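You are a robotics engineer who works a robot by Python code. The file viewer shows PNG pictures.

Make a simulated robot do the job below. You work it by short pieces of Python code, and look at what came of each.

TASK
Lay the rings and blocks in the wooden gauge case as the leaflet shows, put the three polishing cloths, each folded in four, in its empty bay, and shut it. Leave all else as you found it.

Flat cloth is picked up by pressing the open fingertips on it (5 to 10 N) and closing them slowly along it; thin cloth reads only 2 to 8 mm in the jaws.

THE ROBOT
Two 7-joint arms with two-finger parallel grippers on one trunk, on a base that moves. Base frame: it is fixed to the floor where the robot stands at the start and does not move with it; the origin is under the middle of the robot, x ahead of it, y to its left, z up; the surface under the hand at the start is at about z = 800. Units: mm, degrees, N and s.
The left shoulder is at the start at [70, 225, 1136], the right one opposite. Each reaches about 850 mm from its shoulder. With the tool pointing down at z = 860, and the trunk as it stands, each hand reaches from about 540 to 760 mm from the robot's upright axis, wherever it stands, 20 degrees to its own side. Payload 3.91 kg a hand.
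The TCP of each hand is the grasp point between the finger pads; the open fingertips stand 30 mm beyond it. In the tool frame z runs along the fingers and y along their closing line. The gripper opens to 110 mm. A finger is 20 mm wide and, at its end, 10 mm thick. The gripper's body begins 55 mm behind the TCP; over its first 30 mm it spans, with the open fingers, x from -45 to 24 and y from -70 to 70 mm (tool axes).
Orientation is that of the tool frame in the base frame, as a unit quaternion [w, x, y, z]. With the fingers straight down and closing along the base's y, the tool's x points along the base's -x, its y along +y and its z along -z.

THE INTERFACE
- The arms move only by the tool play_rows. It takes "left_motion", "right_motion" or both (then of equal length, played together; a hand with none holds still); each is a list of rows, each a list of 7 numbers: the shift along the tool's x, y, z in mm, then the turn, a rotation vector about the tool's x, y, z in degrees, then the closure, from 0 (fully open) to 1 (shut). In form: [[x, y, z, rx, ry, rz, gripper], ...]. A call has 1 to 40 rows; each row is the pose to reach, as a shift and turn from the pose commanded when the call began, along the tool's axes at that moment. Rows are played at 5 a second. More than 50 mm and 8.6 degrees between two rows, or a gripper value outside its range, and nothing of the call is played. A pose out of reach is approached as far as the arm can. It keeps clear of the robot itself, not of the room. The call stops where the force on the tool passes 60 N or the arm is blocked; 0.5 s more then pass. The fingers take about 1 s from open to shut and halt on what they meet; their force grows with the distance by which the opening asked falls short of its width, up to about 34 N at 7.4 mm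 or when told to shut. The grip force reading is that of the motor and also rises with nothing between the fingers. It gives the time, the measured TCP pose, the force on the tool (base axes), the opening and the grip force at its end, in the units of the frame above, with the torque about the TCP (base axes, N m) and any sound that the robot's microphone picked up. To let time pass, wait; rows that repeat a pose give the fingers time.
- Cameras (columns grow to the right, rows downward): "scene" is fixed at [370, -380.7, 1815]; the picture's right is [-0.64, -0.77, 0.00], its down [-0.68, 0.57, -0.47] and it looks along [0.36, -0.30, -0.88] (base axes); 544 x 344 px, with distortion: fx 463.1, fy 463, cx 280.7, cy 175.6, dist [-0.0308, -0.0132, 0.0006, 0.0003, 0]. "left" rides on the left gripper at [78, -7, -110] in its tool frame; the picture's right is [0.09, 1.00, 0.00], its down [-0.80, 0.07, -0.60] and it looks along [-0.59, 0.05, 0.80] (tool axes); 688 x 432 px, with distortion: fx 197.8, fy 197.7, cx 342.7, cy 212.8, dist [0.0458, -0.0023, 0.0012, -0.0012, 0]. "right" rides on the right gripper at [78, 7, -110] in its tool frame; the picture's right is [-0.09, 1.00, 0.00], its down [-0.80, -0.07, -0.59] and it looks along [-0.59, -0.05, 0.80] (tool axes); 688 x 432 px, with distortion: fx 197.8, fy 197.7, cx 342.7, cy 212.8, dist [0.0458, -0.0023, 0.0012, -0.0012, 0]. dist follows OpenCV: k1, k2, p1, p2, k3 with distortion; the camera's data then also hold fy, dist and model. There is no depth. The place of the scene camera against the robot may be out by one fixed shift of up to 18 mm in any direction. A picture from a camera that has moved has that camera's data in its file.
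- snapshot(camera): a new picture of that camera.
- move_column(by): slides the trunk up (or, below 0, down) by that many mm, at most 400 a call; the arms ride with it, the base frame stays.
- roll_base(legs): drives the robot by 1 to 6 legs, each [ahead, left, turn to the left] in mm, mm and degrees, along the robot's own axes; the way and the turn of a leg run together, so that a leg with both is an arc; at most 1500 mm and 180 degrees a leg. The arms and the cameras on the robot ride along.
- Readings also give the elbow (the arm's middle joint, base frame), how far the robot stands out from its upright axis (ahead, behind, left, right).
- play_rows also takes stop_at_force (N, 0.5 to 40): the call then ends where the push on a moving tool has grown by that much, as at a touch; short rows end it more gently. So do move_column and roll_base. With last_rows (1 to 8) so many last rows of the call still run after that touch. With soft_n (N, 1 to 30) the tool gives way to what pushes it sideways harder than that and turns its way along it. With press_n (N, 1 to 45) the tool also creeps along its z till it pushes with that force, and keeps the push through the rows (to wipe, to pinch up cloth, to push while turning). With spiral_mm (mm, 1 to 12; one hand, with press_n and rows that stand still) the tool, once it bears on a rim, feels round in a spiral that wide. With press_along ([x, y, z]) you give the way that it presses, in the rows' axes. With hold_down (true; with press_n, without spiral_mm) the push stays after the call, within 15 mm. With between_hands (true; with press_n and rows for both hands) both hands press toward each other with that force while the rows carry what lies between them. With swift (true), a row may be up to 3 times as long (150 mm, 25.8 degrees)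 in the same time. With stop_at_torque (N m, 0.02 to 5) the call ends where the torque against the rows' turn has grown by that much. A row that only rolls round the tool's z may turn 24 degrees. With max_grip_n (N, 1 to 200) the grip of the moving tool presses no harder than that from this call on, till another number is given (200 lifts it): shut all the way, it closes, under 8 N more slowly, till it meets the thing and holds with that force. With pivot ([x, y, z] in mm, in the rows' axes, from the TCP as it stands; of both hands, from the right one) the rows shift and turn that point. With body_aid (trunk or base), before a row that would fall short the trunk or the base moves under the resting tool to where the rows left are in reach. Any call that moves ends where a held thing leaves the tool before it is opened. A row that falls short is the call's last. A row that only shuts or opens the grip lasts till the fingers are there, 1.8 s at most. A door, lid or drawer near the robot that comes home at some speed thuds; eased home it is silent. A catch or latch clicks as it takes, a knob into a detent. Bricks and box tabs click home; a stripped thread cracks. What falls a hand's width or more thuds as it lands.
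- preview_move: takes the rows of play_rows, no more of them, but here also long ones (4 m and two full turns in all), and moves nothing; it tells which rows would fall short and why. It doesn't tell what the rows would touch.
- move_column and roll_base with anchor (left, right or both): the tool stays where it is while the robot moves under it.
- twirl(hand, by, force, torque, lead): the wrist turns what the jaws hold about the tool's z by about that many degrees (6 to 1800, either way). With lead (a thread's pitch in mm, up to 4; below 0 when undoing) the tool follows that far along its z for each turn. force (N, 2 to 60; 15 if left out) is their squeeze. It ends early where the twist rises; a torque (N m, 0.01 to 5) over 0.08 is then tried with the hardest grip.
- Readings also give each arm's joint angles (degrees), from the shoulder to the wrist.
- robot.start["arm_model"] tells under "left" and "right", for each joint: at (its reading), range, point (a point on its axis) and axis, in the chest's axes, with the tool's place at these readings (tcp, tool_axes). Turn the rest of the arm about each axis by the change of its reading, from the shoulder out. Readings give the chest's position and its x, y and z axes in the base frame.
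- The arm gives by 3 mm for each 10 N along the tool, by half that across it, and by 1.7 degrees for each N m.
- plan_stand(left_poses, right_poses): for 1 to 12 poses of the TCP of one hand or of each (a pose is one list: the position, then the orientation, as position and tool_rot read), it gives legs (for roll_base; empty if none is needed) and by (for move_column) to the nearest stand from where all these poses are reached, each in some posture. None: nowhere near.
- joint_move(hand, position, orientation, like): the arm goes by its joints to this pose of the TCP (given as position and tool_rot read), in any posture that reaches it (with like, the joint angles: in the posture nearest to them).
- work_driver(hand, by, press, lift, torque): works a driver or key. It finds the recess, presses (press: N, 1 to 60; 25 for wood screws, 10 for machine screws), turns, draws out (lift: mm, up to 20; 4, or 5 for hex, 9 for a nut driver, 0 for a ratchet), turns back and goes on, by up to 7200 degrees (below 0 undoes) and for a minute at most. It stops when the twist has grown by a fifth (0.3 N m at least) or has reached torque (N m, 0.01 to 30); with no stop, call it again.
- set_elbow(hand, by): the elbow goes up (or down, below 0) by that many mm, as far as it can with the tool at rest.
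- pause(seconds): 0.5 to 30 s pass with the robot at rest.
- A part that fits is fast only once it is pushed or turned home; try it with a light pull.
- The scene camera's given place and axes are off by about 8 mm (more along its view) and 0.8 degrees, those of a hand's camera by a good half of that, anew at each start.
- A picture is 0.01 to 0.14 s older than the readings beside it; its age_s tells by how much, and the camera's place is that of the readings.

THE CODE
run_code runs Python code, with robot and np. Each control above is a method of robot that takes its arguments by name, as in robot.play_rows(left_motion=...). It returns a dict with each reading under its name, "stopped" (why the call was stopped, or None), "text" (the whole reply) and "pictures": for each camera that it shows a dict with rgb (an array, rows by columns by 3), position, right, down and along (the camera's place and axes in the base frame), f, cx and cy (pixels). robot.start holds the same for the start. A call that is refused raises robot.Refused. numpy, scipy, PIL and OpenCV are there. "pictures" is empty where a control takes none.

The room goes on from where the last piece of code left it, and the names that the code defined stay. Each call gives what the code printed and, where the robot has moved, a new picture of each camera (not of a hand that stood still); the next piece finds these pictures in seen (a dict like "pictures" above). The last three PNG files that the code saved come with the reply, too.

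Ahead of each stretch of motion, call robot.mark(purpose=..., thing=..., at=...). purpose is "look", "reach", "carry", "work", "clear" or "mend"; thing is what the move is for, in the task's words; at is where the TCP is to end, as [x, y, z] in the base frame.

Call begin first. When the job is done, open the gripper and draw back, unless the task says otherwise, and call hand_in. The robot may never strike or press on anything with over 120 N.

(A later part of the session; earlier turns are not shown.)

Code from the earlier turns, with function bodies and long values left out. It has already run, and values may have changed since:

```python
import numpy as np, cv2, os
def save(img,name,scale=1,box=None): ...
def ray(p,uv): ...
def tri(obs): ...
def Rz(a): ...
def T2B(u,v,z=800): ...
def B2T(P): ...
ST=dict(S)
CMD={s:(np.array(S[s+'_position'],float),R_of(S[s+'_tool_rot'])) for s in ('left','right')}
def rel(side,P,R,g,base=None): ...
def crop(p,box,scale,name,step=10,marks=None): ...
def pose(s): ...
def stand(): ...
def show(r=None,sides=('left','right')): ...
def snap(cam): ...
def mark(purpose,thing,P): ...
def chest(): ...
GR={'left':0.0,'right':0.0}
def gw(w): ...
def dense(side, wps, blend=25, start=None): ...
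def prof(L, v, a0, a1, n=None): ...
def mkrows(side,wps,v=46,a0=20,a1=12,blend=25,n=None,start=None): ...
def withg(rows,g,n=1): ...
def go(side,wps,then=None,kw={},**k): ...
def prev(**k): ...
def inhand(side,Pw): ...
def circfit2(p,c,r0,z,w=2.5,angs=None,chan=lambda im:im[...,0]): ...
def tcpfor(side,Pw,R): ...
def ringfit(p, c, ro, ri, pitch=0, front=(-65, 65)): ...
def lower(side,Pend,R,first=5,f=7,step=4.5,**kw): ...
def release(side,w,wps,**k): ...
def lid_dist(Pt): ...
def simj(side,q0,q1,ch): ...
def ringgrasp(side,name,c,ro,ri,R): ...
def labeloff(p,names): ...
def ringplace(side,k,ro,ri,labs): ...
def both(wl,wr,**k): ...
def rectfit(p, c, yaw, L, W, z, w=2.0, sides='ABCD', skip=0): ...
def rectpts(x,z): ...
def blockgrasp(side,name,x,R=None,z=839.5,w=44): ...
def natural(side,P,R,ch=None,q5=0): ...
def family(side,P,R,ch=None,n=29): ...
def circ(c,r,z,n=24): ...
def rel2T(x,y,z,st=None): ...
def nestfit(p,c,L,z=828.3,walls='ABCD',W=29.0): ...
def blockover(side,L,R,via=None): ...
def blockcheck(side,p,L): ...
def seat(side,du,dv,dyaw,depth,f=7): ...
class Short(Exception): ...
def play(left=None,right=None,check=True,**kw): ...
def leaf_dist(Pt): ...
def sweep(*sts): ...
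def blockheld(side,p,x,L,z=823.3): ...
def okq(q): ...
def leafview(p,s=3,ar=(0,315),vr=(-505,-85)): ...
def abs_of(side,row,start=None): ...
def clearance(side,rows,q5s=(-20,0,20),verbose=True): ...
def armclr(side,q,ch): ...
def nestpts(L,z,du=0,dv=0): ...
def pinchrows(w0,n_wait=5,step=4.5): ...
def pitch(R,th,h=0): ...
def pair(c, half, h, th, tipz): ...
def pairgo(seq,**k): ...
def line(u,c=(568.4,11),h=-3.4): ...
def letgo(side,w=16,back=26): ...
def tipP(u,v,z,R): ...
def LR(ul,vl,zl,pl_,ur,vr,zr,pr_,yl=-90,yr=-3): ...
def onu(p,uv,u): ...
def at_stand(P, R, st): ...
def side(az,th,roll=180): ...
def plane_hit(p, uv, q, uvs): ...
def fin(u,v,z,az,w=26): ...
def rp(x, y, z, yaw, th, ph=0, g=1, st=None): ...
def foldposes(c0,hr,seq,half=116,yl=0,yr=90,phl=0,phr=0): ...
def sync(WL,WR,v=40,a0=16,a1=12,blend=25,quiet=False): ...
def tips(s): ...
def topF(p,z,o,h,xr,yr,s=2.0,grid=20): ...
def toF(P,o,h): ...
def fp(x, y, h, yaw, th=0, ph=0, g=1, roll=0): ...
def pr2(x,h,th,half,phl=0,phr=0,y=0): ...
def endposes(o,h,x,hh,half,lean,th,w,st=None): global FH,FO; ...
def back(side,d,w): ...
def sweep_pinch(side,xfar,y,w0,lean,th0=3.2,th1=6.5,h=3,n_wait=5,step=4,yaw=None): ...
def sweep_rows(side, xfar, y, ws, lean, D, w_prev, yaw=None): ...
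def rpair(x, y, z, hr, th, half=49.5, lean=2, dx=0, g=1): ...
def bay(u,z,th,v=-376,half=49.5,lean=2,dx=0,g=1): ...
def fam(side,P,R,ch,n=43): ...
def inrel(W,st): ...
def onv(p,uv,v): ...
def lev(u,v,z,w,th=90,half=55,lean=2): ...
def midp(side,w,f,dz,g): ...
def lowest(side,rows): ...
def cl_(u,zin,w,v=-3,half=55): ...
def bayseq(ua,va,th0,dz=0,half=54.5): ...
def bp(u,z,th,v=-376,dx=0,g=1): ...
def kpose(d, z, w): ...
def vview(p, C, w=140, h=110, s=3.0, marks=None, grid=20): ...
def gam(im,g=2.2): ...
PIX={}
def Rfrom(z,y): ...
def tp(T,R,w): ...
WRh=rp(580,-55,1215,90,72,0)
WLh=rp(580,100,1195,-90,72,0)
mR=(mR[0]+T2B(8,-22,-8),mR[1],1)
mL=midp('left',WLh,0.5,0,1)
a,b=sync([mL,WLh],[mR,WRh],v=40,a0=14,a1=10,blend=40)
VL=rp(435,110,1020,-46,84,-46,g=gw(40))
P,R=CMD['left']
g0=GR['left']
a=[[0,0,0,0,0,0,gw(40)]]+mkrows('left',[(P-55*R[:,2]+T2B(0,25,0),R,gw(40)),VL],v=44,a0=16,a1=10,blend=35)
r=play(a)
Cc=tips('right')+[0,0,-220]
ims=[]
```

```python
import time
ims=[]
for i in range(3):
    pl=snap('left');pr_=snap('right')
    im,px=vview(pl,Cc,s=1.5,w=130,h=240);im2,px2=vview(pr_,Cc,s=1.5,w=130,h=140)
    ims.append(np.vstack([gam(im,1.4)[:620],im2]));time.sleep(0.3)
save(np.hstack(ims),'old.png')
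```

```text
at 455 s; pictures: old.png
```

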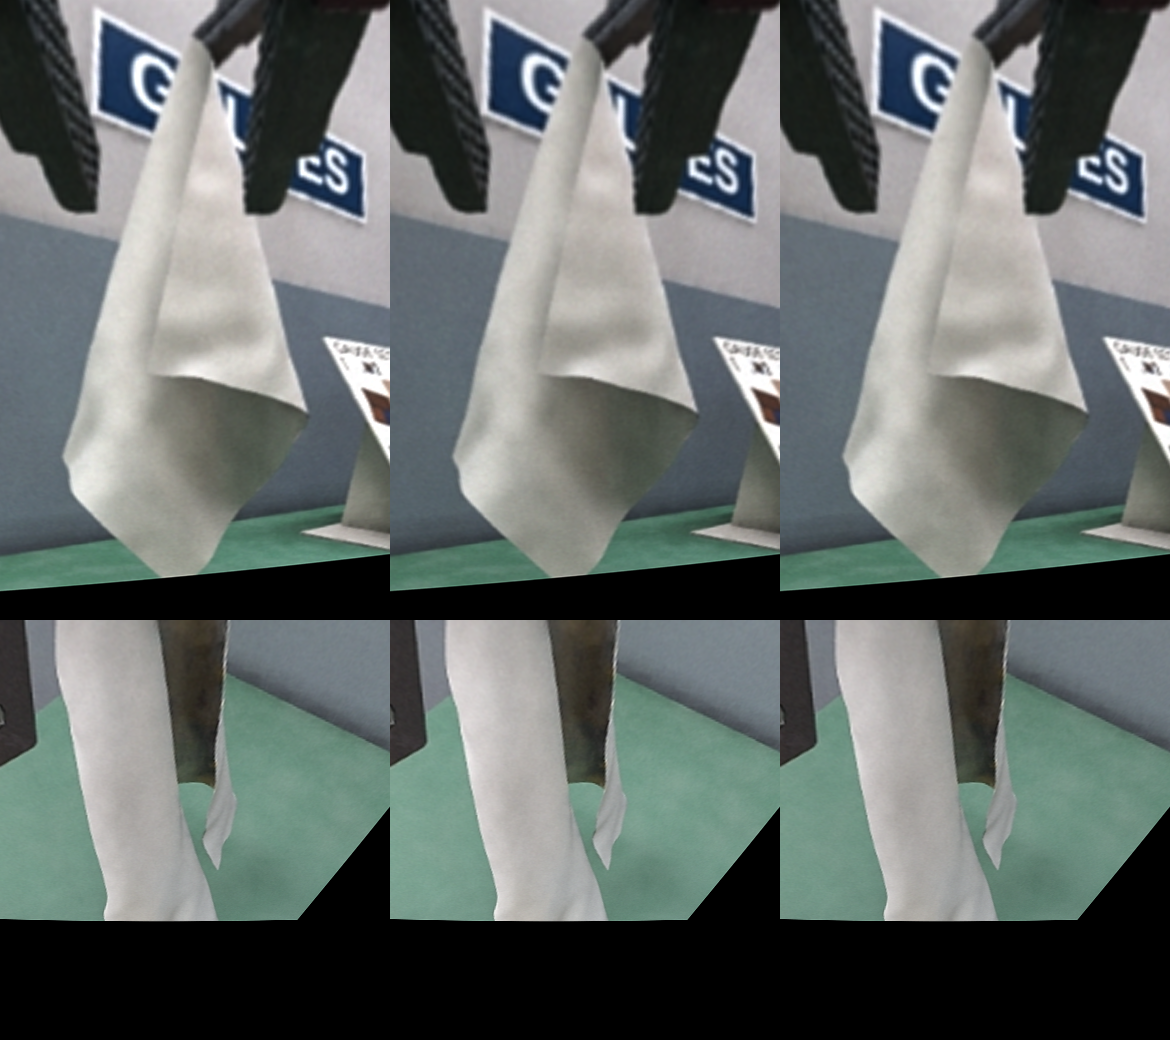

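```python
il,pL=vview(pl,Cc,s=3,w=120,h=130)
tr=tips('right')
uvN=px(152,375)
d=ray(pl,uvN)[0];o=pl['position']
pts=[o+t*d for t in range(260,401,20)]
for i,X in enumerate(pts): print(i,B2T(X),round(np.linalg.norm(X-tr)))
ir,pR=vview(pr_,Cc+[0,0,30],s=3,w=120,h=130,marks=pts)
save(np.hstack([gam(il,1.8),gam(ir,1.2)]),'old.png')
print(B2T(tr),B2T(o),B2T(pr_['position']))
```

```text
0 [758.7 369.  976.9] 262
1 [775.  357.4 978.3] 253
2 [791.3 345.9 979.7] 246
3 [807.5 334.3 981.1] 240
4 [823.8 322.8 982.5] 235
5 [840.1 311.2 983.9] 233
6 [856.3 299.7 985.3] 231
7 [872.6 288.1 986.8] 232
[ 829.5  283.8 1214.6] [547.2 519.1 958.5] [ 704.1  191.3 1250. ]
at 455 s; pictures: old.png
```

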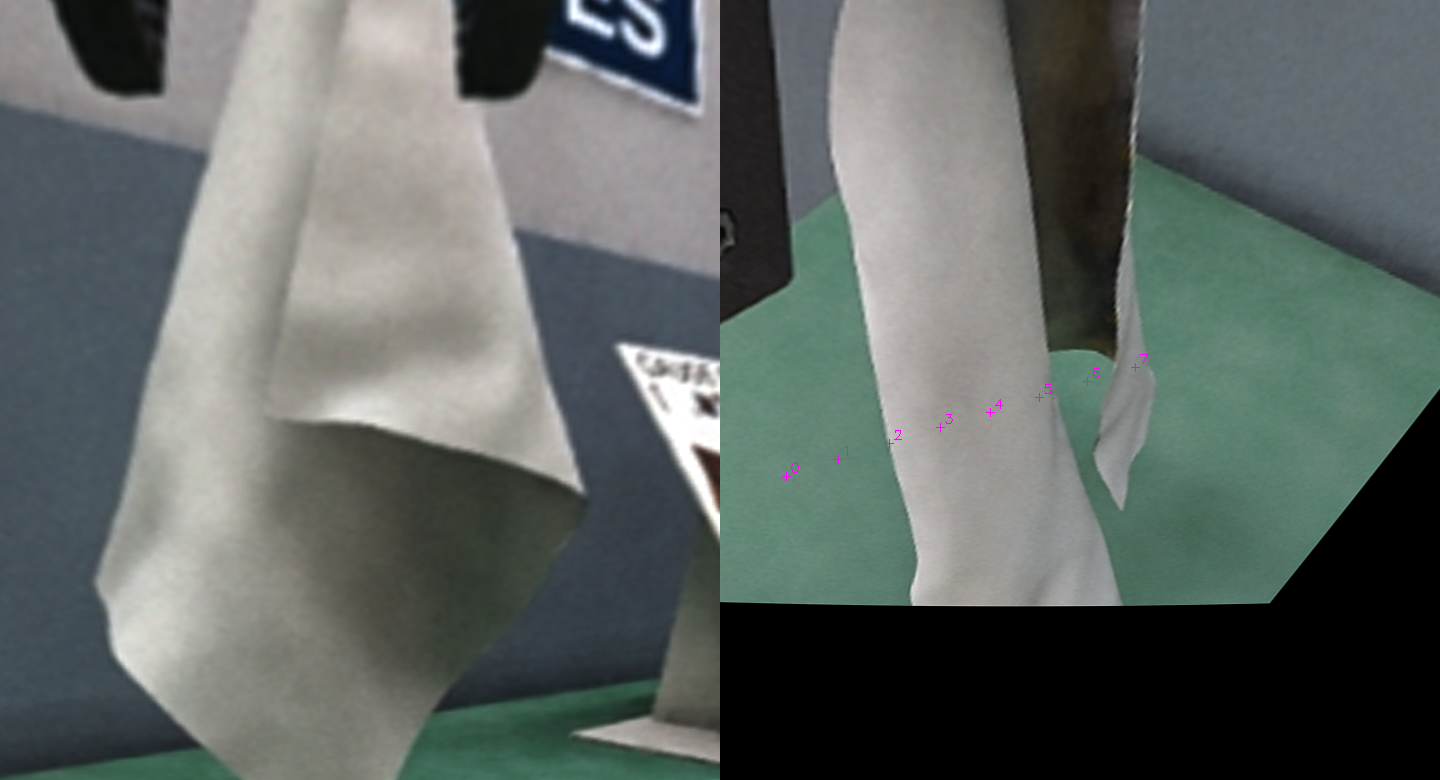

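```python
sil=[pR(x-720,y) for x,y in [(838,0),(830,100),(850,240),(880,400),(912,550),(917,580),(912,600)]]
for l in [(585,495),(550,400),(520,240),(485,120)]:
    X=plane_hit(pl,pL(*l),pr_,sil);print(B2T(X),round(np.linalg.norm(X-tr)))
# free edge of the flap
for l in [(275,418),(275,360),(300,240),(325,100),(345,10)]:
    print('edge at the silhouette',B2T(plane_hit(pl,pL(*l),pr_,sil)))
save(pr_['rgb'],'r.png',1.5)
plN,trN,pLN=pl,pose('right'),pL
```

```text
[730.3 291.1 959.5] 274
[742.1 290.2 984.9] 246
[ 753.8  288.2 1031.1] 199
[ 761.4  293.9 1066.7] 163
edge at the silhouette [790.9 345.8 980.2]
edge at the silhouette [792.  345.1 996.1]
edge at the silhouette [ 790.4  338.1 1030.2]
edge at the silhouette [ 789.2  330.3 1071.9]
edge at the silhouette [ 787.8  324.2 1099.9]
at 455 s; pictures: r.png
```

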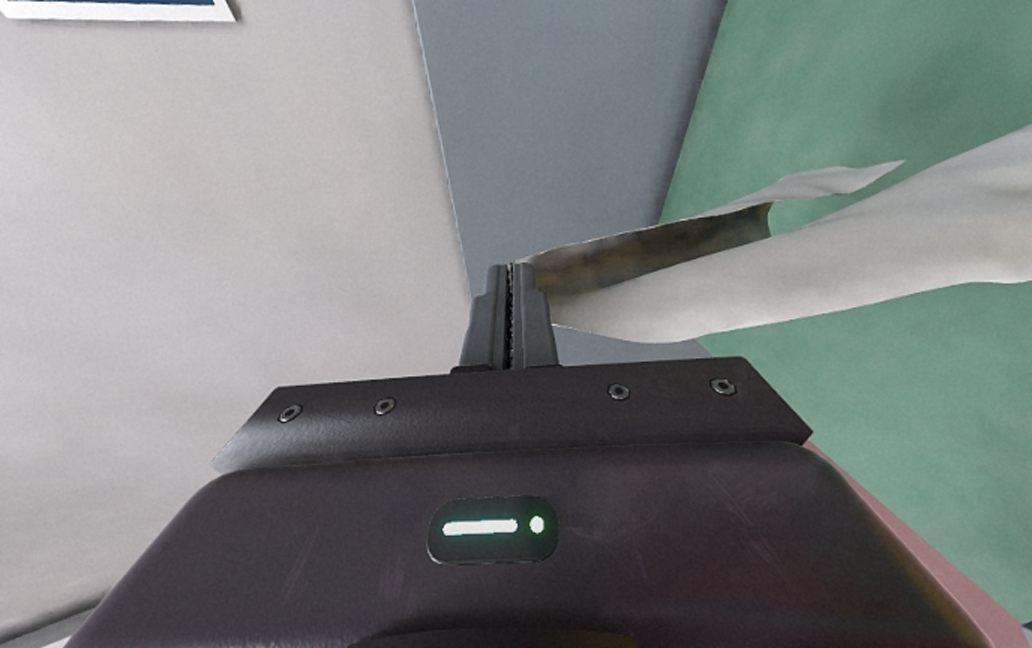

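```python
N0=T2B(800,339,981)
P,R=CMD['right'];Tr=P+30*R[:,2]
def turned(a,sh=np.zeros(3)):
    Q=Rz(a);return (Tr+sh+Q@(P-Tr),Q@R,1)
sh=T2B(5,25,0)
ang=62
N1=Tr+sh+Rz(ang)@(N0-Tr);print(B2T(N1))
hz=-80;RL=side(hz,84,0)
WLp=tp(N1+[0,0,22]-95*RL[:,2],RL,40)
print(B2T(WLp[0]))
a,b=both([WLp],[turned(ang,sh)],v=30,a0=8,a1=5)
print(len(a));prev(left=a,right=b)
WG=tp(N1+[0,0,12]+22*RL[:,2],RL,40)
prev(left=[rel('left',*WG)],right=[b[-1]])
print(fam('left',WG[0],WG[1],chest())[::3]);print(fam('right',*turned(ang,sh)[:2],chest())[::3])
```

```text
[771.9 308.6 981. ]
[ 750.3  431.1 1016.1]
16
every row is in reach
every row is in reach
[[30, 12, -20, 57, -76, 15, -2], [32, 20, -35, 63, -64, 27, 7], [36, 26, -48, 67, -52, 35, 16], [40, 30, -59, 70, -40, 39, 25], [44, 33, -69, 72, -28, 42, 34], [49, 34, -80, 73, -16, 44, 43], [54, 35, -90, 74, -4, 45, 51], [59, 35, -100, 74, 8, 45, 60], [64, 33, -111, 73, 20, 44, 69], [69, 31, -121, 71, 32, 42, 77], [72, 27, -131, 69, 44, 38, 86]]
[[34, 19, -5, 100, -76, -15, -41], [36, 31, -16, 103, -64, -6, -35], [42, 42, -29, 105, -52, 1, -29], [52, 51, -45, 106, -40, 6, -22], [66, 57, -65, 107, -28, 9, -15], [84, 59, -89, 108, -16, 11, -8], [102, 57, -113, 108, -4, 12, -1], [116, 52, -132, 108, 8, 12, 6], [-57, 133, 37, 108, 16, 11, 10]]
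at 455 s; pictures: scene
```

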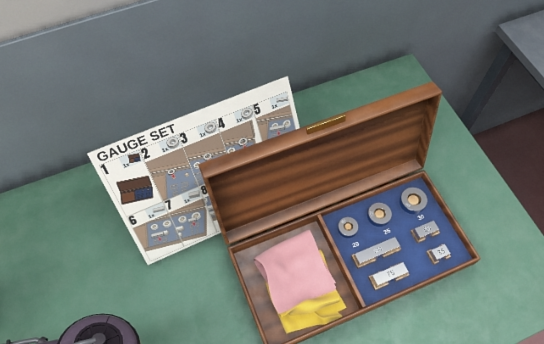

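```python
mark('reach','white polishing cloth',N1)
r=play(a,b)
show(r)
pl=snap('left');pr_=snap('right')
Cc=tips('right')+[0,0,-220]
il,pL=vview(pl,N1,s=3,w=120,h=130,marks=[N1])
ir,pR=vview(pr_,N1,s=3,w=120,h=130,marks=[N1])
save(np.hstack([gam(il,1.5),gam(ir,1.2)]),'old.png')
```

```text
t 459.0 stopped None stand [247.7 271.2   6.5] chest z 1339.9
  | left joints allow a turn about the tool's z of: [270.0, -170.0]
  | right joints allow a turn about the tool's z of: [190.0, -180.0]
  left T [ 751.2  431.5 1015.9] yaw -80.1 z [0.17, -0.98, -0.107] w 39.9 gf 0.0 F [ 1.8  1.9 -2.5] q [30, 32, -28, 67, -75, 34, 5]
  right T [ 824.1  281.5 1223.8] yaw 158.1 z [0.35, 0.885, -0.309] w 1.5 gf 34.4 F [0.9 2.4 2.9] q [91, 59, -98, 109, -12, 11, -5]
at 459 s; pictures: scene, right, left, old.png
```

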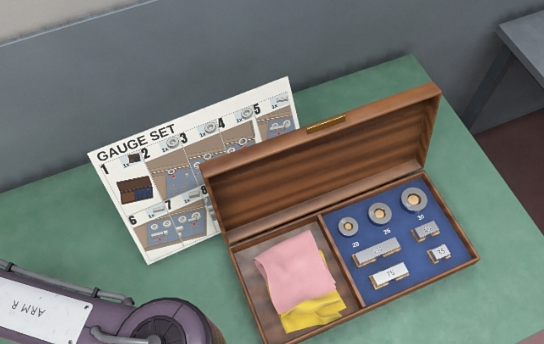

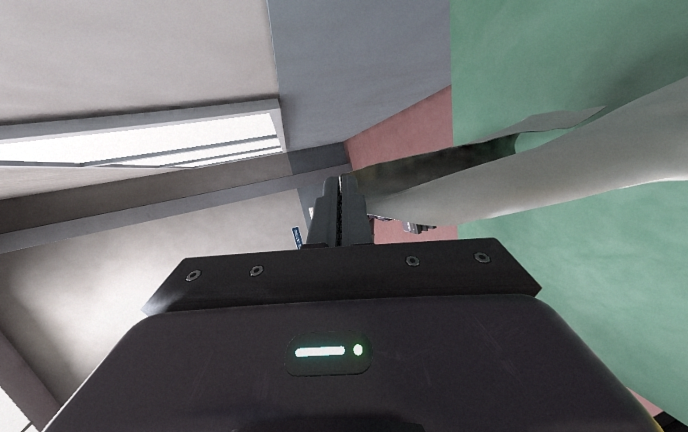

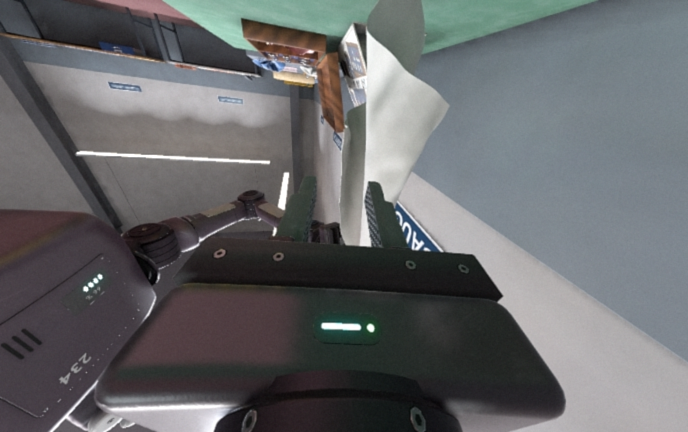

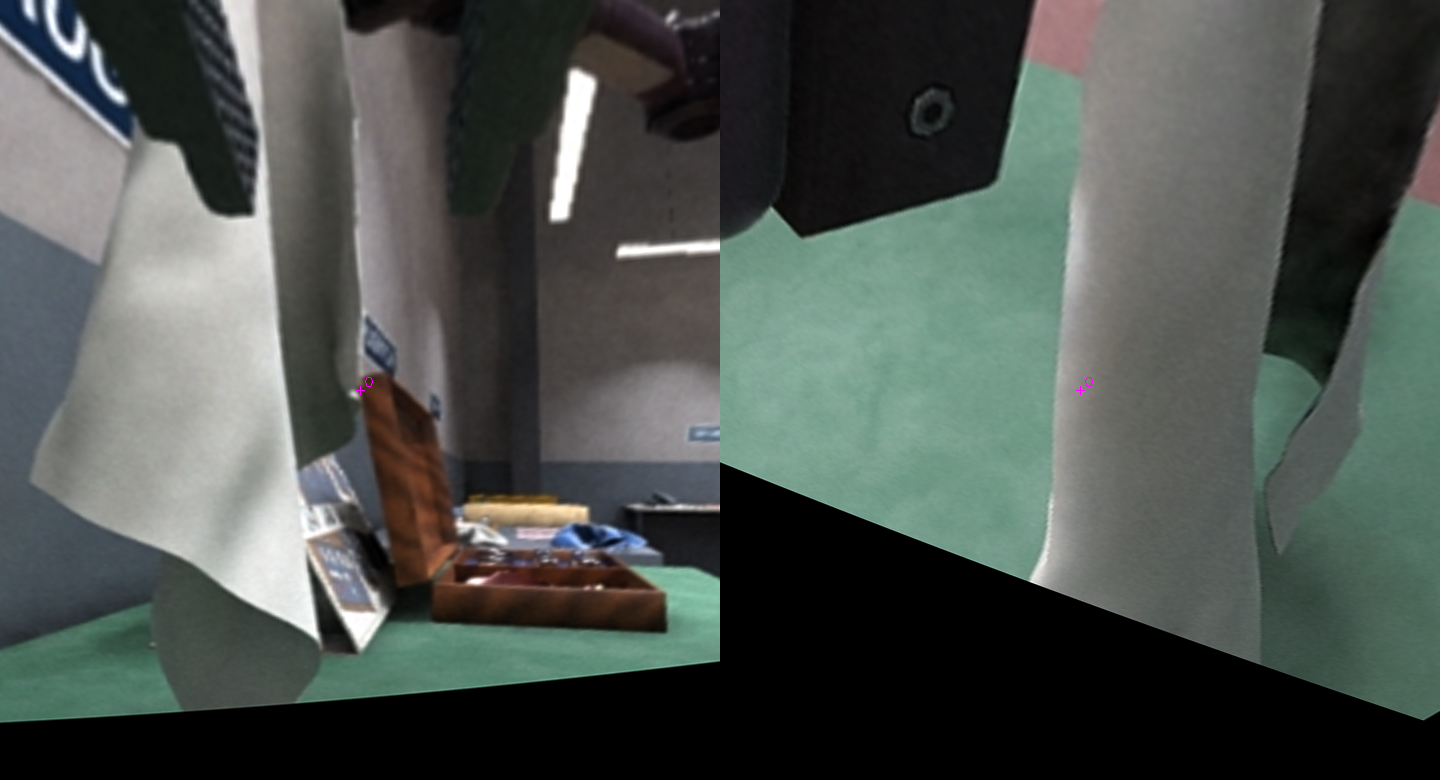

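```python
def moved(p,old,new):
    Q=new[1]@old[1].T;q=dict(p);q['position']=new[0]+Q@(p['position']-old[0])
    for k in ('right','down','along'): q[k]=Q@np.asarray(p[k])
    return q
ims=[]
for i in range(2):
    pl=snap('left');il,pL=vview(pl,N1,s=7,w=50,h=60,marks=[N1]);ims.append(gam(il,1.2));time.sleep(0.25)
save(np.hstack(ims),'old.png')
pO=moved(plN,trN,pose('right'))
X,e=tri([(pO,pLN(275,418)),(pl,pL(330,432))]);print('N',B2T(X),e,round(np.linalg.norm(X-tips('right'))))
il,pL3=vview(pl,N1,s=3,w=120,h=130)
fold=[pL3(x,y) for x,y in [(262,0),(270,250),(285,390),(297,470),(308,560),(320,640)]]
for l in [(205,160),(150,370),(130,480),(97,585),(115,650)]:
    print('fold',B2T(plane_hit(pO,pLN(*l),pl,fold)))
print(B2T(pl['position']),B2T(pO['position']))
```

```text
N [774.6 309.2 980.3] [1.0, 1.0] 242
fold [ 794.1  344.7 1065.9]
fold [785.4 358.  998.2]
fold [779.8 360.8 964.1]
fold [773.4 367.2 932.9]
fold [772.5 359.8 914.4]
[723.8 546.4 951.1] [493.3 169.6 959.5]
at 459 s; pictures: old.png
```

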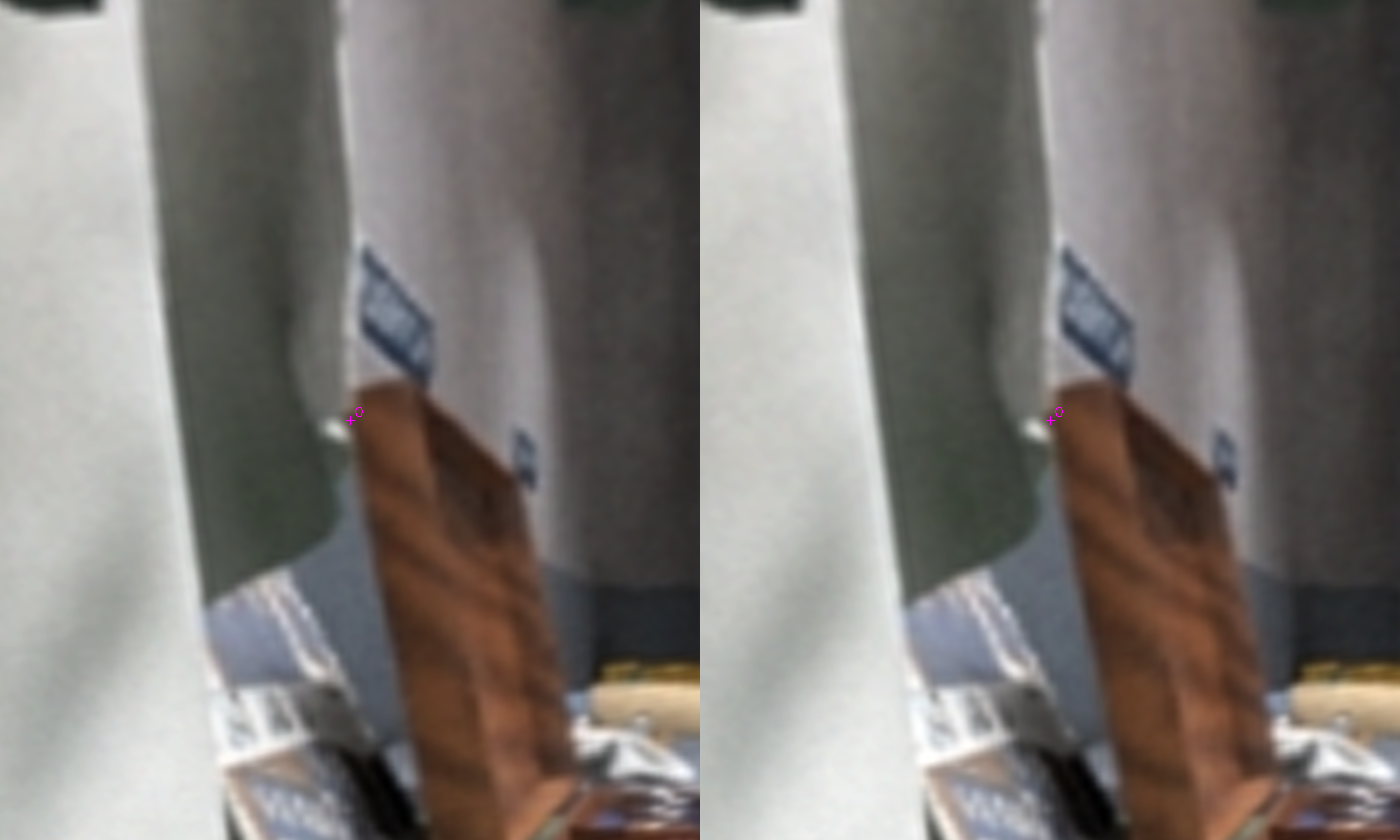

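```python
N=T2B(773.3,309.2,980.3)
fd=T2B(np.cos(np.radians(-80)),np.sin(np.radians(-80)),0)
G=N+11*fd+[0,0,14]
RL=side(-58,85,0)
W=[tp(G-72*RL[:,2],RL,24),tp(G-30*RL[:,2],RL,24),tp(G+10*RL[:,2],RL,22)]
a=mkrows('left',W,v=26,a0=12,a1=6,blend=18)
r=play(a)
show(r,['left'])
pl=snap('left');pr_=snap('right')
il,pL=vview(pl,N,s=7,w=50,h=60,marks=[N]);ir,pR=vview(pr_,N,s=5,w=70,h=84,marks=[N])
save(np.hstack([gam(il,1.0),ir]),'old.png')
```

```text
t 462.5 stopped None stand [247.7 271.2   6.5] chest z 1340.5
  | left joints allow a turn about the tool's z of: [250.0, -170.0]
  left T [765.2 315.1 995.8] yaw -57.8 z [0.53, -0.843, -0.09] w 23.7 gf 0.0 F [-0.4  2.8 -1.1] q [8, 17, -21, 87, -44, 9, 12]
at 463 s; pictures: scene, left, old.png
```

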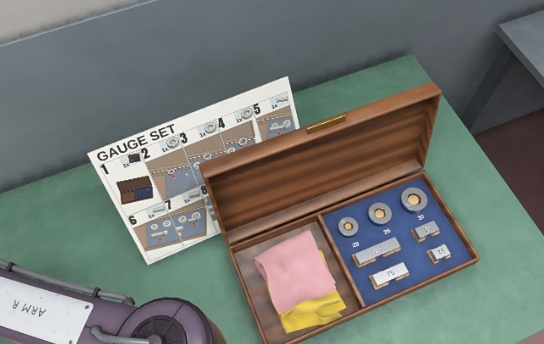

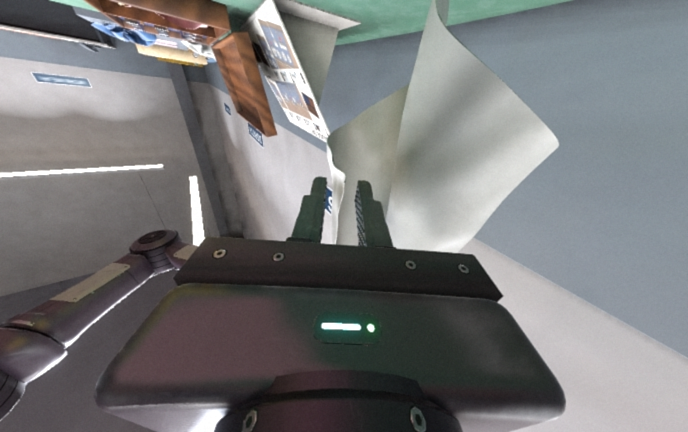

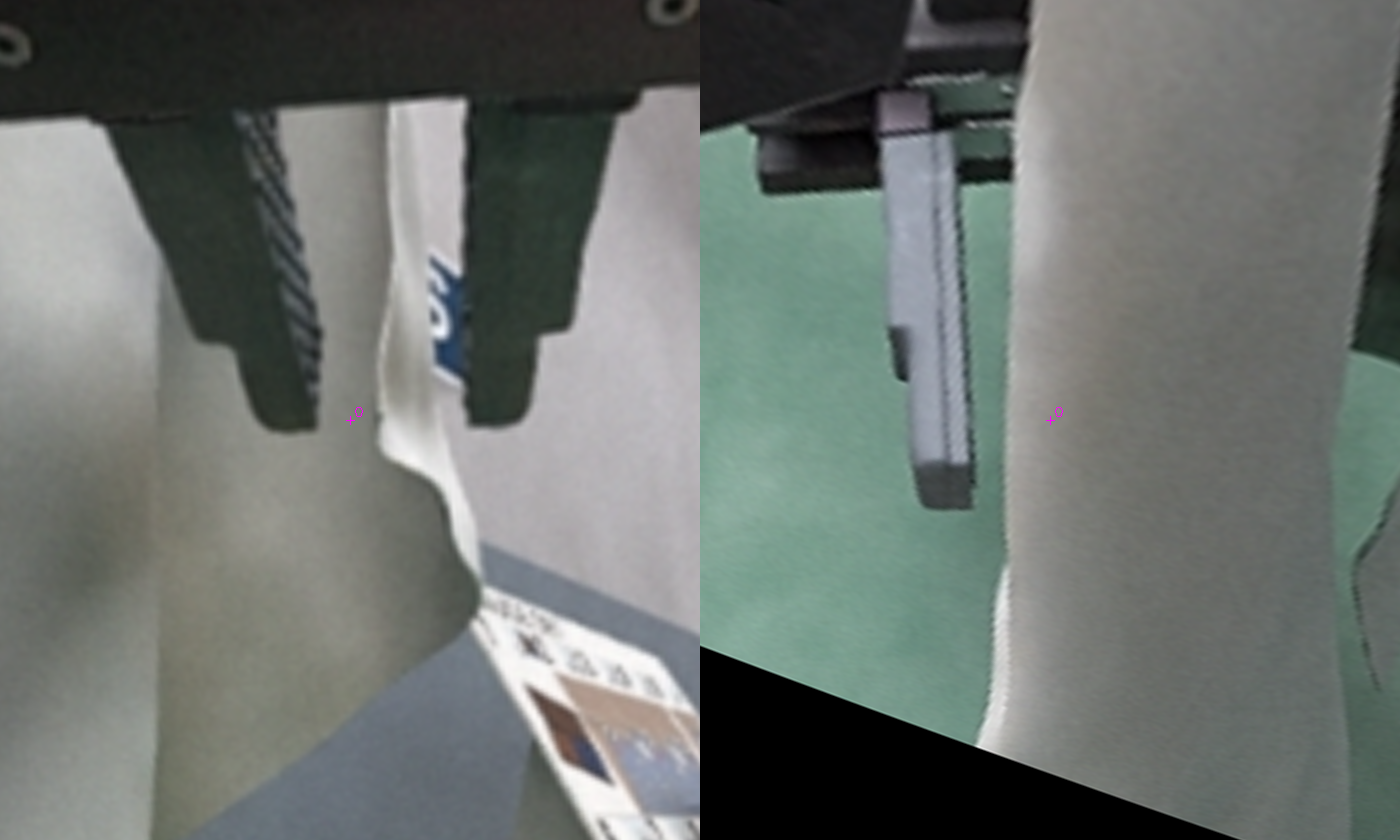

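```python
Pn,Rn=pose('left');Tn=Pn+30*Rn[:,2]
X,e=tri([(pO,pLN(275,418)),(pl,pL(382,452))]);print('N',B2T(X),e,np.round((X-Tn)@Rn))
X,e=tri([(pO,pLN(585,495)),(pl,pL(484,600))]);print('fold',B2T(X),e,np.round((X-Tn)@Rn))
for t in (100,110,120,130,140):
    X=pl['position']+t*ray(pl,pL(382,452))[0];print(t,B2T(X),np.round((X-Tn)@Rn))
```

```text
N [769.9 306.1 978.4] [2.7, 2.7] [ 16.  -1. -18.]
fold [798.1 227.7 965.1] [5.5, 5.5] [ 22. -19.  64.]
100 [750.8 333.5 963.3] [ 34.  -2. -50.]
110 [756.2 325.8 966.8] [ 30.  -2. -41.]
120 [761.5 318.1 970.2] [ 26.  -1. -32.]
130 [766.9 310.4 973.7] [ 22.  -1. -23.]
140 [772.3 302.7 977.1] [ 17.  -1. -14.]
at 463 s; pictures: none, as the robot has not moved
```

```python
a=[[2,-1,2,0,0,0,gw(15)],[3,-1,3,0,0,0,1],[3,-1,3,0,0,0,1],[3,-1,3,0,0,0,1]]
r=play(a)
show(r,['left'])
print(np.linalg.norm(tips('left')-tips('right')))
# plan the spread
def duo(x,z,th,half=116,y=0,phl=0,phr=0): return rp(x,y+half,z,-90,th,phl),rp(x,y-half,z,90,th,phr)
for x in (720,740,760):
    L_,R_=duo(x,1093,50)
    print(x,fam('left',L_[0],L_[1],chest())[::6],fam('right',R_[0],R_[1],chest())[::6])
L_,R_=duo(425,809,10);print(fam('left',L_[0],L_[1],chest())[::6],fam('right',R_[0],R_[1],chest())[::6])
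L_,R_=duo(460,809,10);print(fam('left',L_[0],L_[1],chest())[::6],fam('right',R_[0],R_[1],chest())[::6])
```

```text
t 463.4 stopped None stand [247.7 271.2   6.5] chest z 1340.5
  | left joints allow a turn about the tool's z of: [250.0, -170.0]
  left T [765.7 312.2 993.4] yaw -57.9 z [0.529, -0.844, -0.089] w 1.8 gf 34.3 F [ 0.1  3.7 -1.1] q [8, 17, -21, 87, -44, 9, 12]
231.13829630733372
720 [[69, 31, -69, 84, -48, -50, 20], [40, 17, -32, 87, -24, -67, -33], [33, 8, -25, 88, 0, -69, -64], [30, -3, -19, 87, 24, -67, -95]] [[70, 32, -70, 84, -48, -49, 21], [40, 18, -31, 87, -24, -67, -33], [33, 8, -24, 88, 0, -69, -64], [30, -3, -19, 87, 24, -67, -96]]
740 [[63, 28, -59, 79, -44, -52, 8], [42, 15, -31, 82, -20, -66, -39], [35, 5, -23, 83, 4, -67, -71], [103, 23, -119, 79, -40, -26, 53]] [[63, 28, -59, 79, -44, -52, 8], [41, 15, -30, 82, -20, -66, -39], [35, 5, -22, 83, 4, -67, -71], [103, 24, -119, 80, -40, -26, 53]]
760 [[74, 27, -73, 73, -44, -44, 17], [45, 14, -32, 76, -20, -63, -39], [38, 3, -22, 77, 4, -65, -72], [106, 18, -128, 74, -36, -19, 58]] [[74, 27, -74, 73, -44, -44, 17], [45, 14, -31, 77, -20, -63, -39], [38, 3, -21, 77, 4, -65, -72], [106, 18, -128, 74, -36, -20, 58]]
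[[12, 21, -32, 92, -68, -70, 10], [-1, 12, -20, 97, -44, -79, -24], [-5, 9, -20, 99, -20, -81, -48], [-7, 7, -23, 100, 4, -81, -70], [-7, 3, -25, 98, 28, -81, -93], [-5, -4, -25, 95, 52, -78, -118], [78, 27, -123, 96, -48, -24, 66]] [[12, 22, -33, 92, -68, -69, 11], [-1, 12, -20, 97, -44, -79, -24], [-5, 9, -20, 99, -20, -81, -48], [-7, 7, -22, 100, 4, -81, -71], [-7, 3, -25, 99, 28, -81, -93], [-6, -4, -24, 96, 52, -78, -119], [78, 27, -123, 96, -48, -24, 66]]
[[19, 21, -36, 85, -68, -66, 11], [5, 10, -19, 90, -44, -79, -26], [1, 7, -19, 93, -20, -81, -51], [-1, 4, -21, 93, 4, -81, -73], [-1, 0, -22, 92, 28, -81, -96], [59, 32, -93, 87, -60, -33, 47]] [[20, 21, -36, 85, -68, -65, 12], [5, 10, -19, 90, -44, -79, -26], [0, 7, -18, 93, -20, -81, -51], [-1, 4, -20, 94, 4, -81, -73], [-1, 0, -22, 92, 28, -81, -96], [58, 32, -93, 87, -60, -33, 47]]
at 464 s; pictures: scene, left
```

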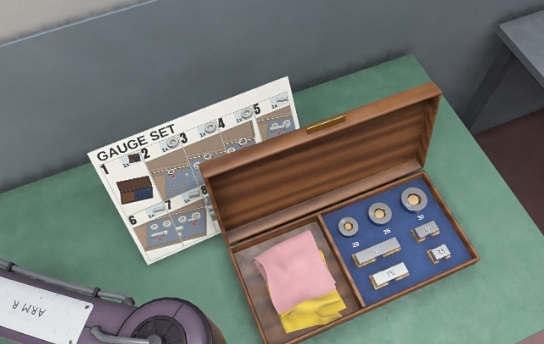

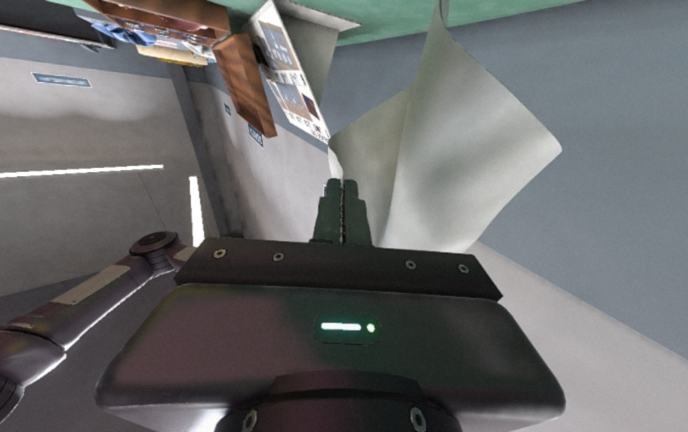

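```python
L1,R1=duo(690,1135,58,half=118,y=0)
L2,R2=duo(745,1095,50,half=119,y=0)
def mid_at(sd,W,f,x,y,z):
    R=midp(sd,W,f,0,1)[1];T=rp(x,y,z,0,0);T=T[0]+30*T[1][:,2];return (T-30*R[:,2],R,1)
Lm=mid_at('left',L1,0.5,600,85,1070);Rm=mid_at('right',R1,0.5,640,-90,1195)
a,b=sync([Lm,L1,L2],[Rm,R1,R2],v=36,a0=12,a1=5,blend=50)
prev(left=a,right=b)
```

```text
rows 21 tips apart 198..238 end 238
every row is in reach
at 464 s; pictures: scene
```

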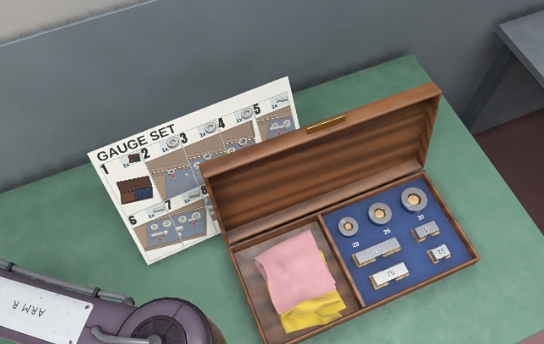

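```python
mark('work','white polishing cloth',(L2[0]+R2[0])/2)
r=play(a,b)
show(r)
time.sleep(1)
pl=snap('left');pr_=snap('right')
Cc=(tips('left')+tips('right'))/2+[0,0,-150]
il,pL=vview(pl,Cc,s=1.8,w=195,h=220);ir,pR=vview(pr_,Cc,s=1.8,w=195,h=220)
save(np.hstack([il,ir]),'old.png')
```

```text
t 468.9 stopped None stand [247.7 271.2   6.5] chest z 1340.7
  | left joints allow a turn about the tool's z of: [240.0, -180.0]
  | right joints allow a turn about the tool's z of: [280.0, -240.0]
  left T [ 951.6  470.  1114.2] yaw -82.9 z [0.764, 0.085, -0.64] w 1.8 gf 34.2 F [-2.3  0.9 -1.4] q [52, 23, -43, 81, -37, -60, -12]
  right T [ 978.7  235.4 1114.6] yaw 96.9 z [0.76, 0.084, -0.644] w 1.5 gf 34.2 F [-1.4  2.   1.4] q [88, 30, -94, 79, -46, -37, 36]
at 470 s; pictures: scene, right, left, old.png
```

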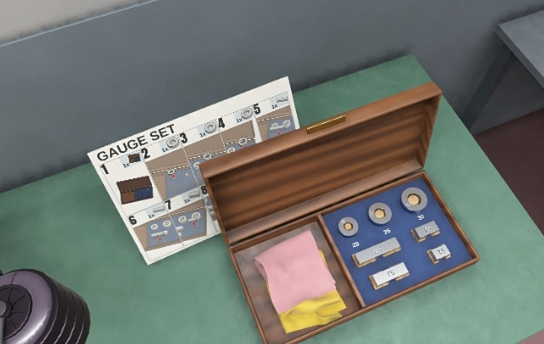

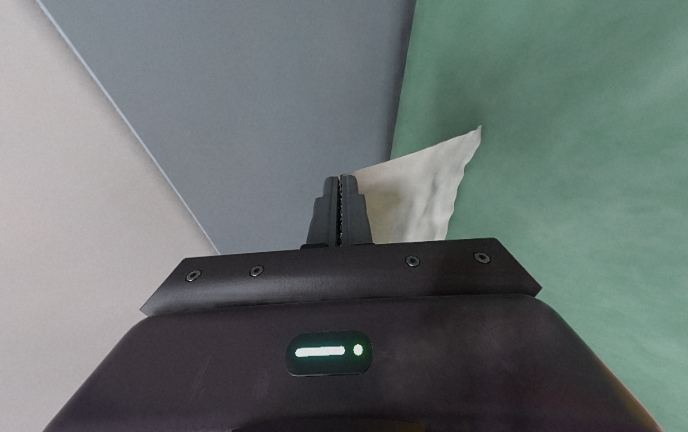

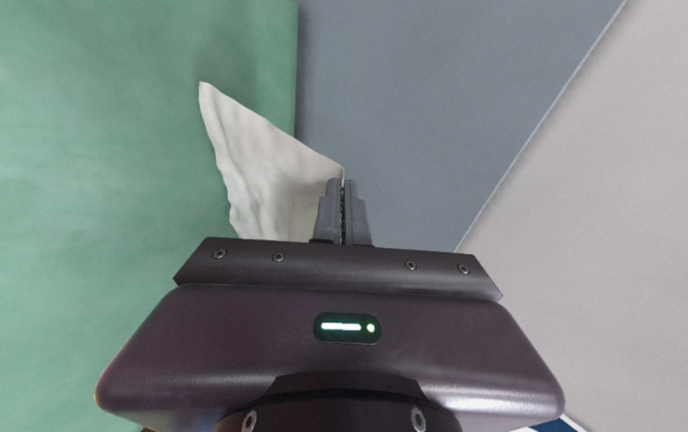

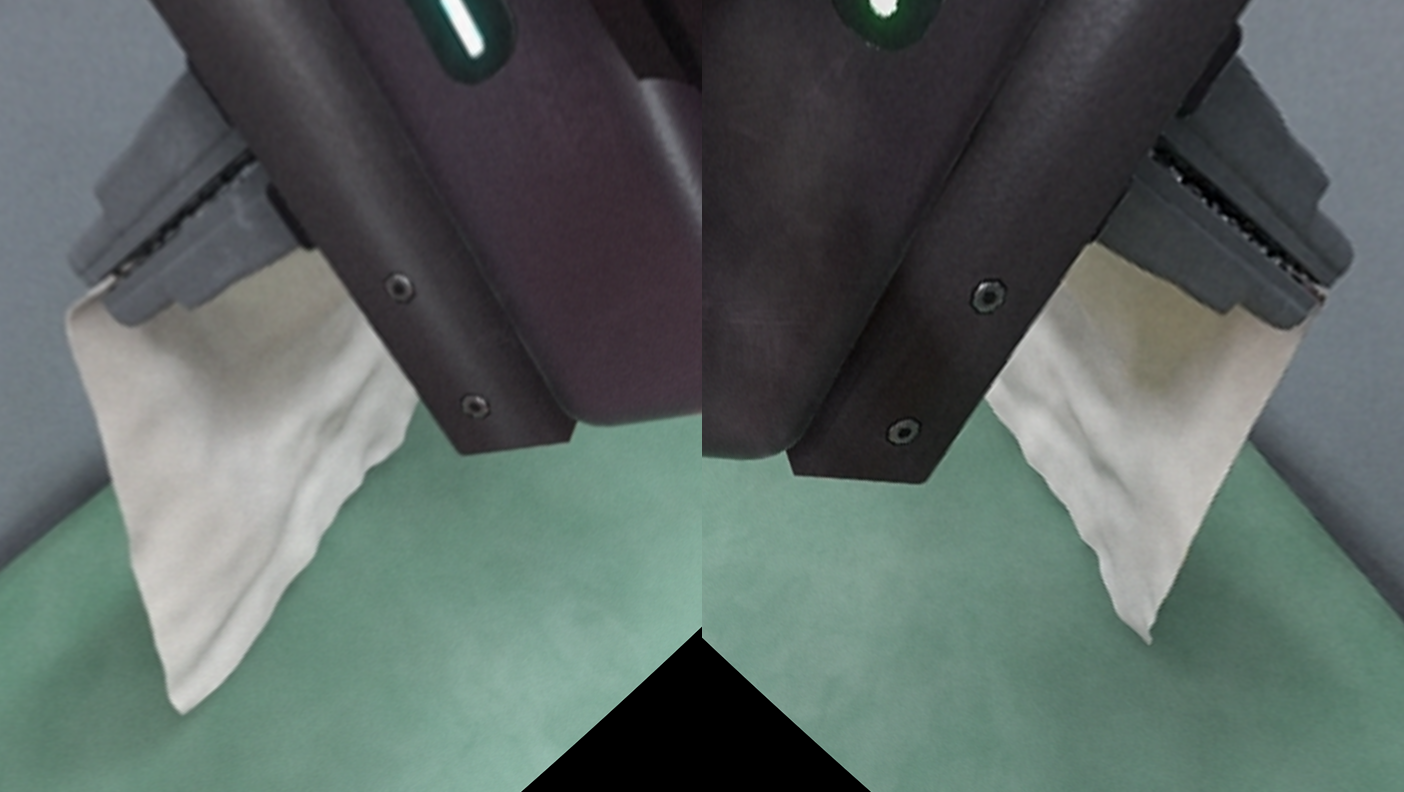

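```python
seq=[(720,262,48),(590,125,34),(485,38,20),(430,8,12)]
Wd=[duo(x,801+h,th,half=119) for x,h,th in seq]
a,b=sync([w[0] for w in Wd],[w[1] for w in Wd],v=36,a0=14,a1=9,blend=30)
r=play(a,b)
show(r)
pl=snap('left');pr_=snap('right')
st=stand();o=(st[0],st[1])
save(np.hstack([topF(pl,803,o,st[2],(360,780),(-60,220),s=2),topF(pr_,803,o,st[2],(360,780),(-220,60),s=2)]),'old.png')
```

```text
rows 14 tips apart 236..238 end 238
t 473.7 stopped None stand [247.7 271.2   6.5] chest z 1340.3
  | left joints allow a turn about the tool's z of: [250.0, -270.0]
  | right joints allow a turn about the tool's z of: [290.0, -250.0]
  left T [654.2 440.2 839.1] yaw -83.9 z [0.204, 0.028, -0.979] w 1.8 gf 34.1 F [-0.7 -0.7  0.3] q [11, 24, -34, 95, -63, -69, 8]
  right T [682.3 202.4 840. ] yaw 96.1 z [0.211, 0.024, -0.977] w 1.5 gf 33.5 F [0.1 1.2 7.3] q [63, 34, -103, 96, -55, -35, 55]
at 474 s; pictures: scene, right, left, old.png
```

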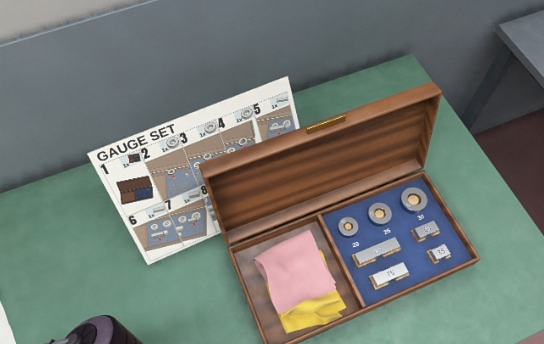

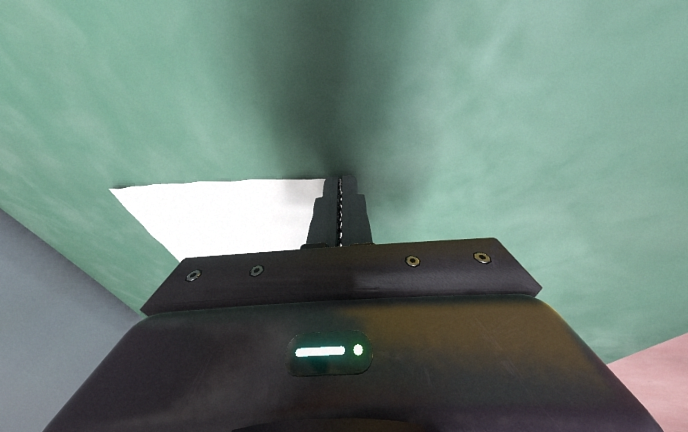

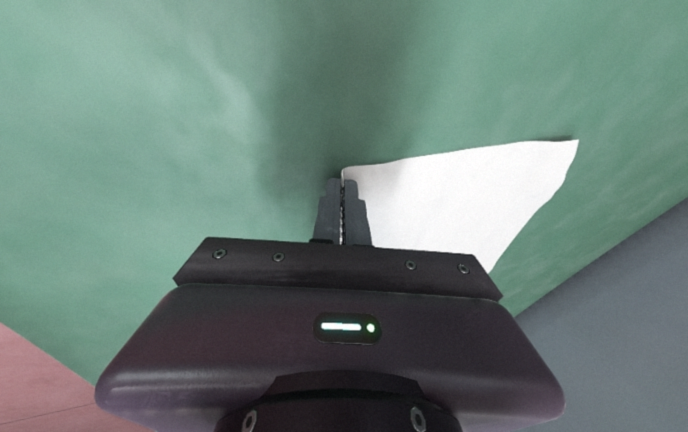

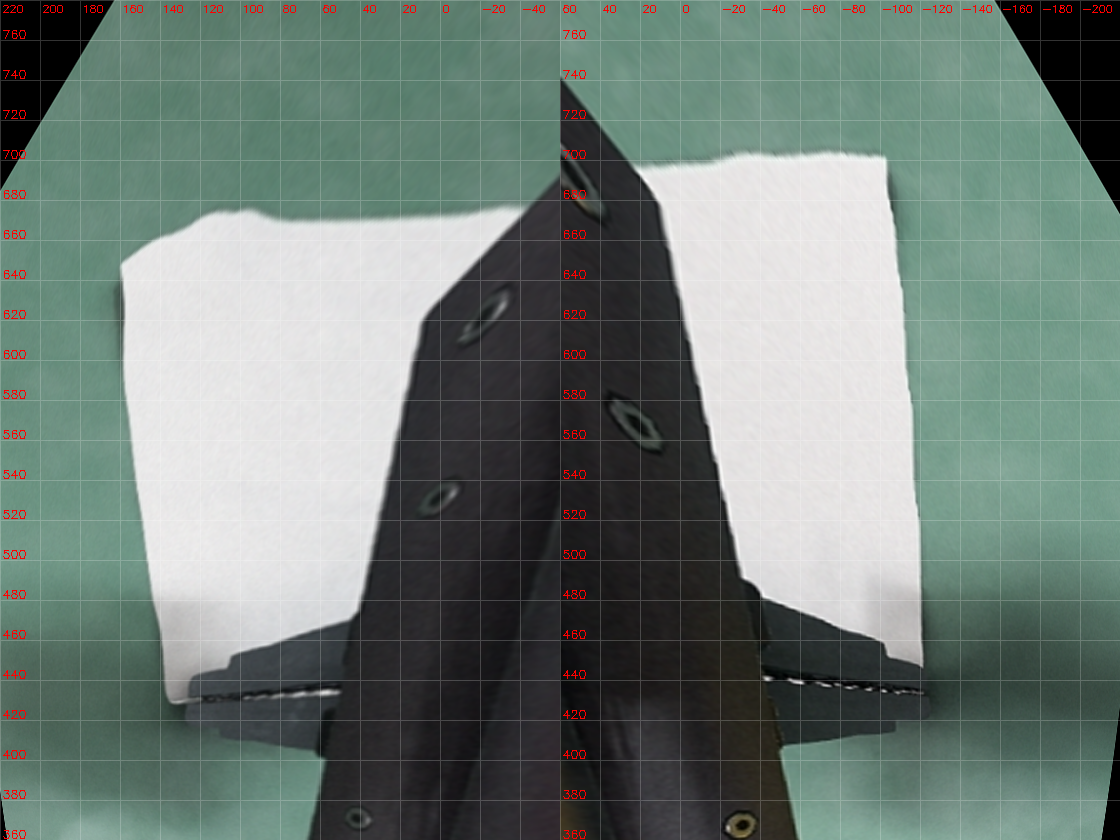

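```python
def RP(x,y,z):
    st=stand();return T2B(*(Rz(st[2])@np.array([x,y,0.])+[st[0],st[1],z]))
il,pL=vview(pl,RP(660,90,803),s=5,w=110,h=50);ir,pR=vview(pr_,RP(690,-60,803),s=5,w=110,h=50)
save(np.vstack([gam(il,3),gam(ir,3)]),'old.png')
crop(pl,(470,120,600,280),7,'l.png')
```

```text
at 474 s; pictures: old.png, l.png
```

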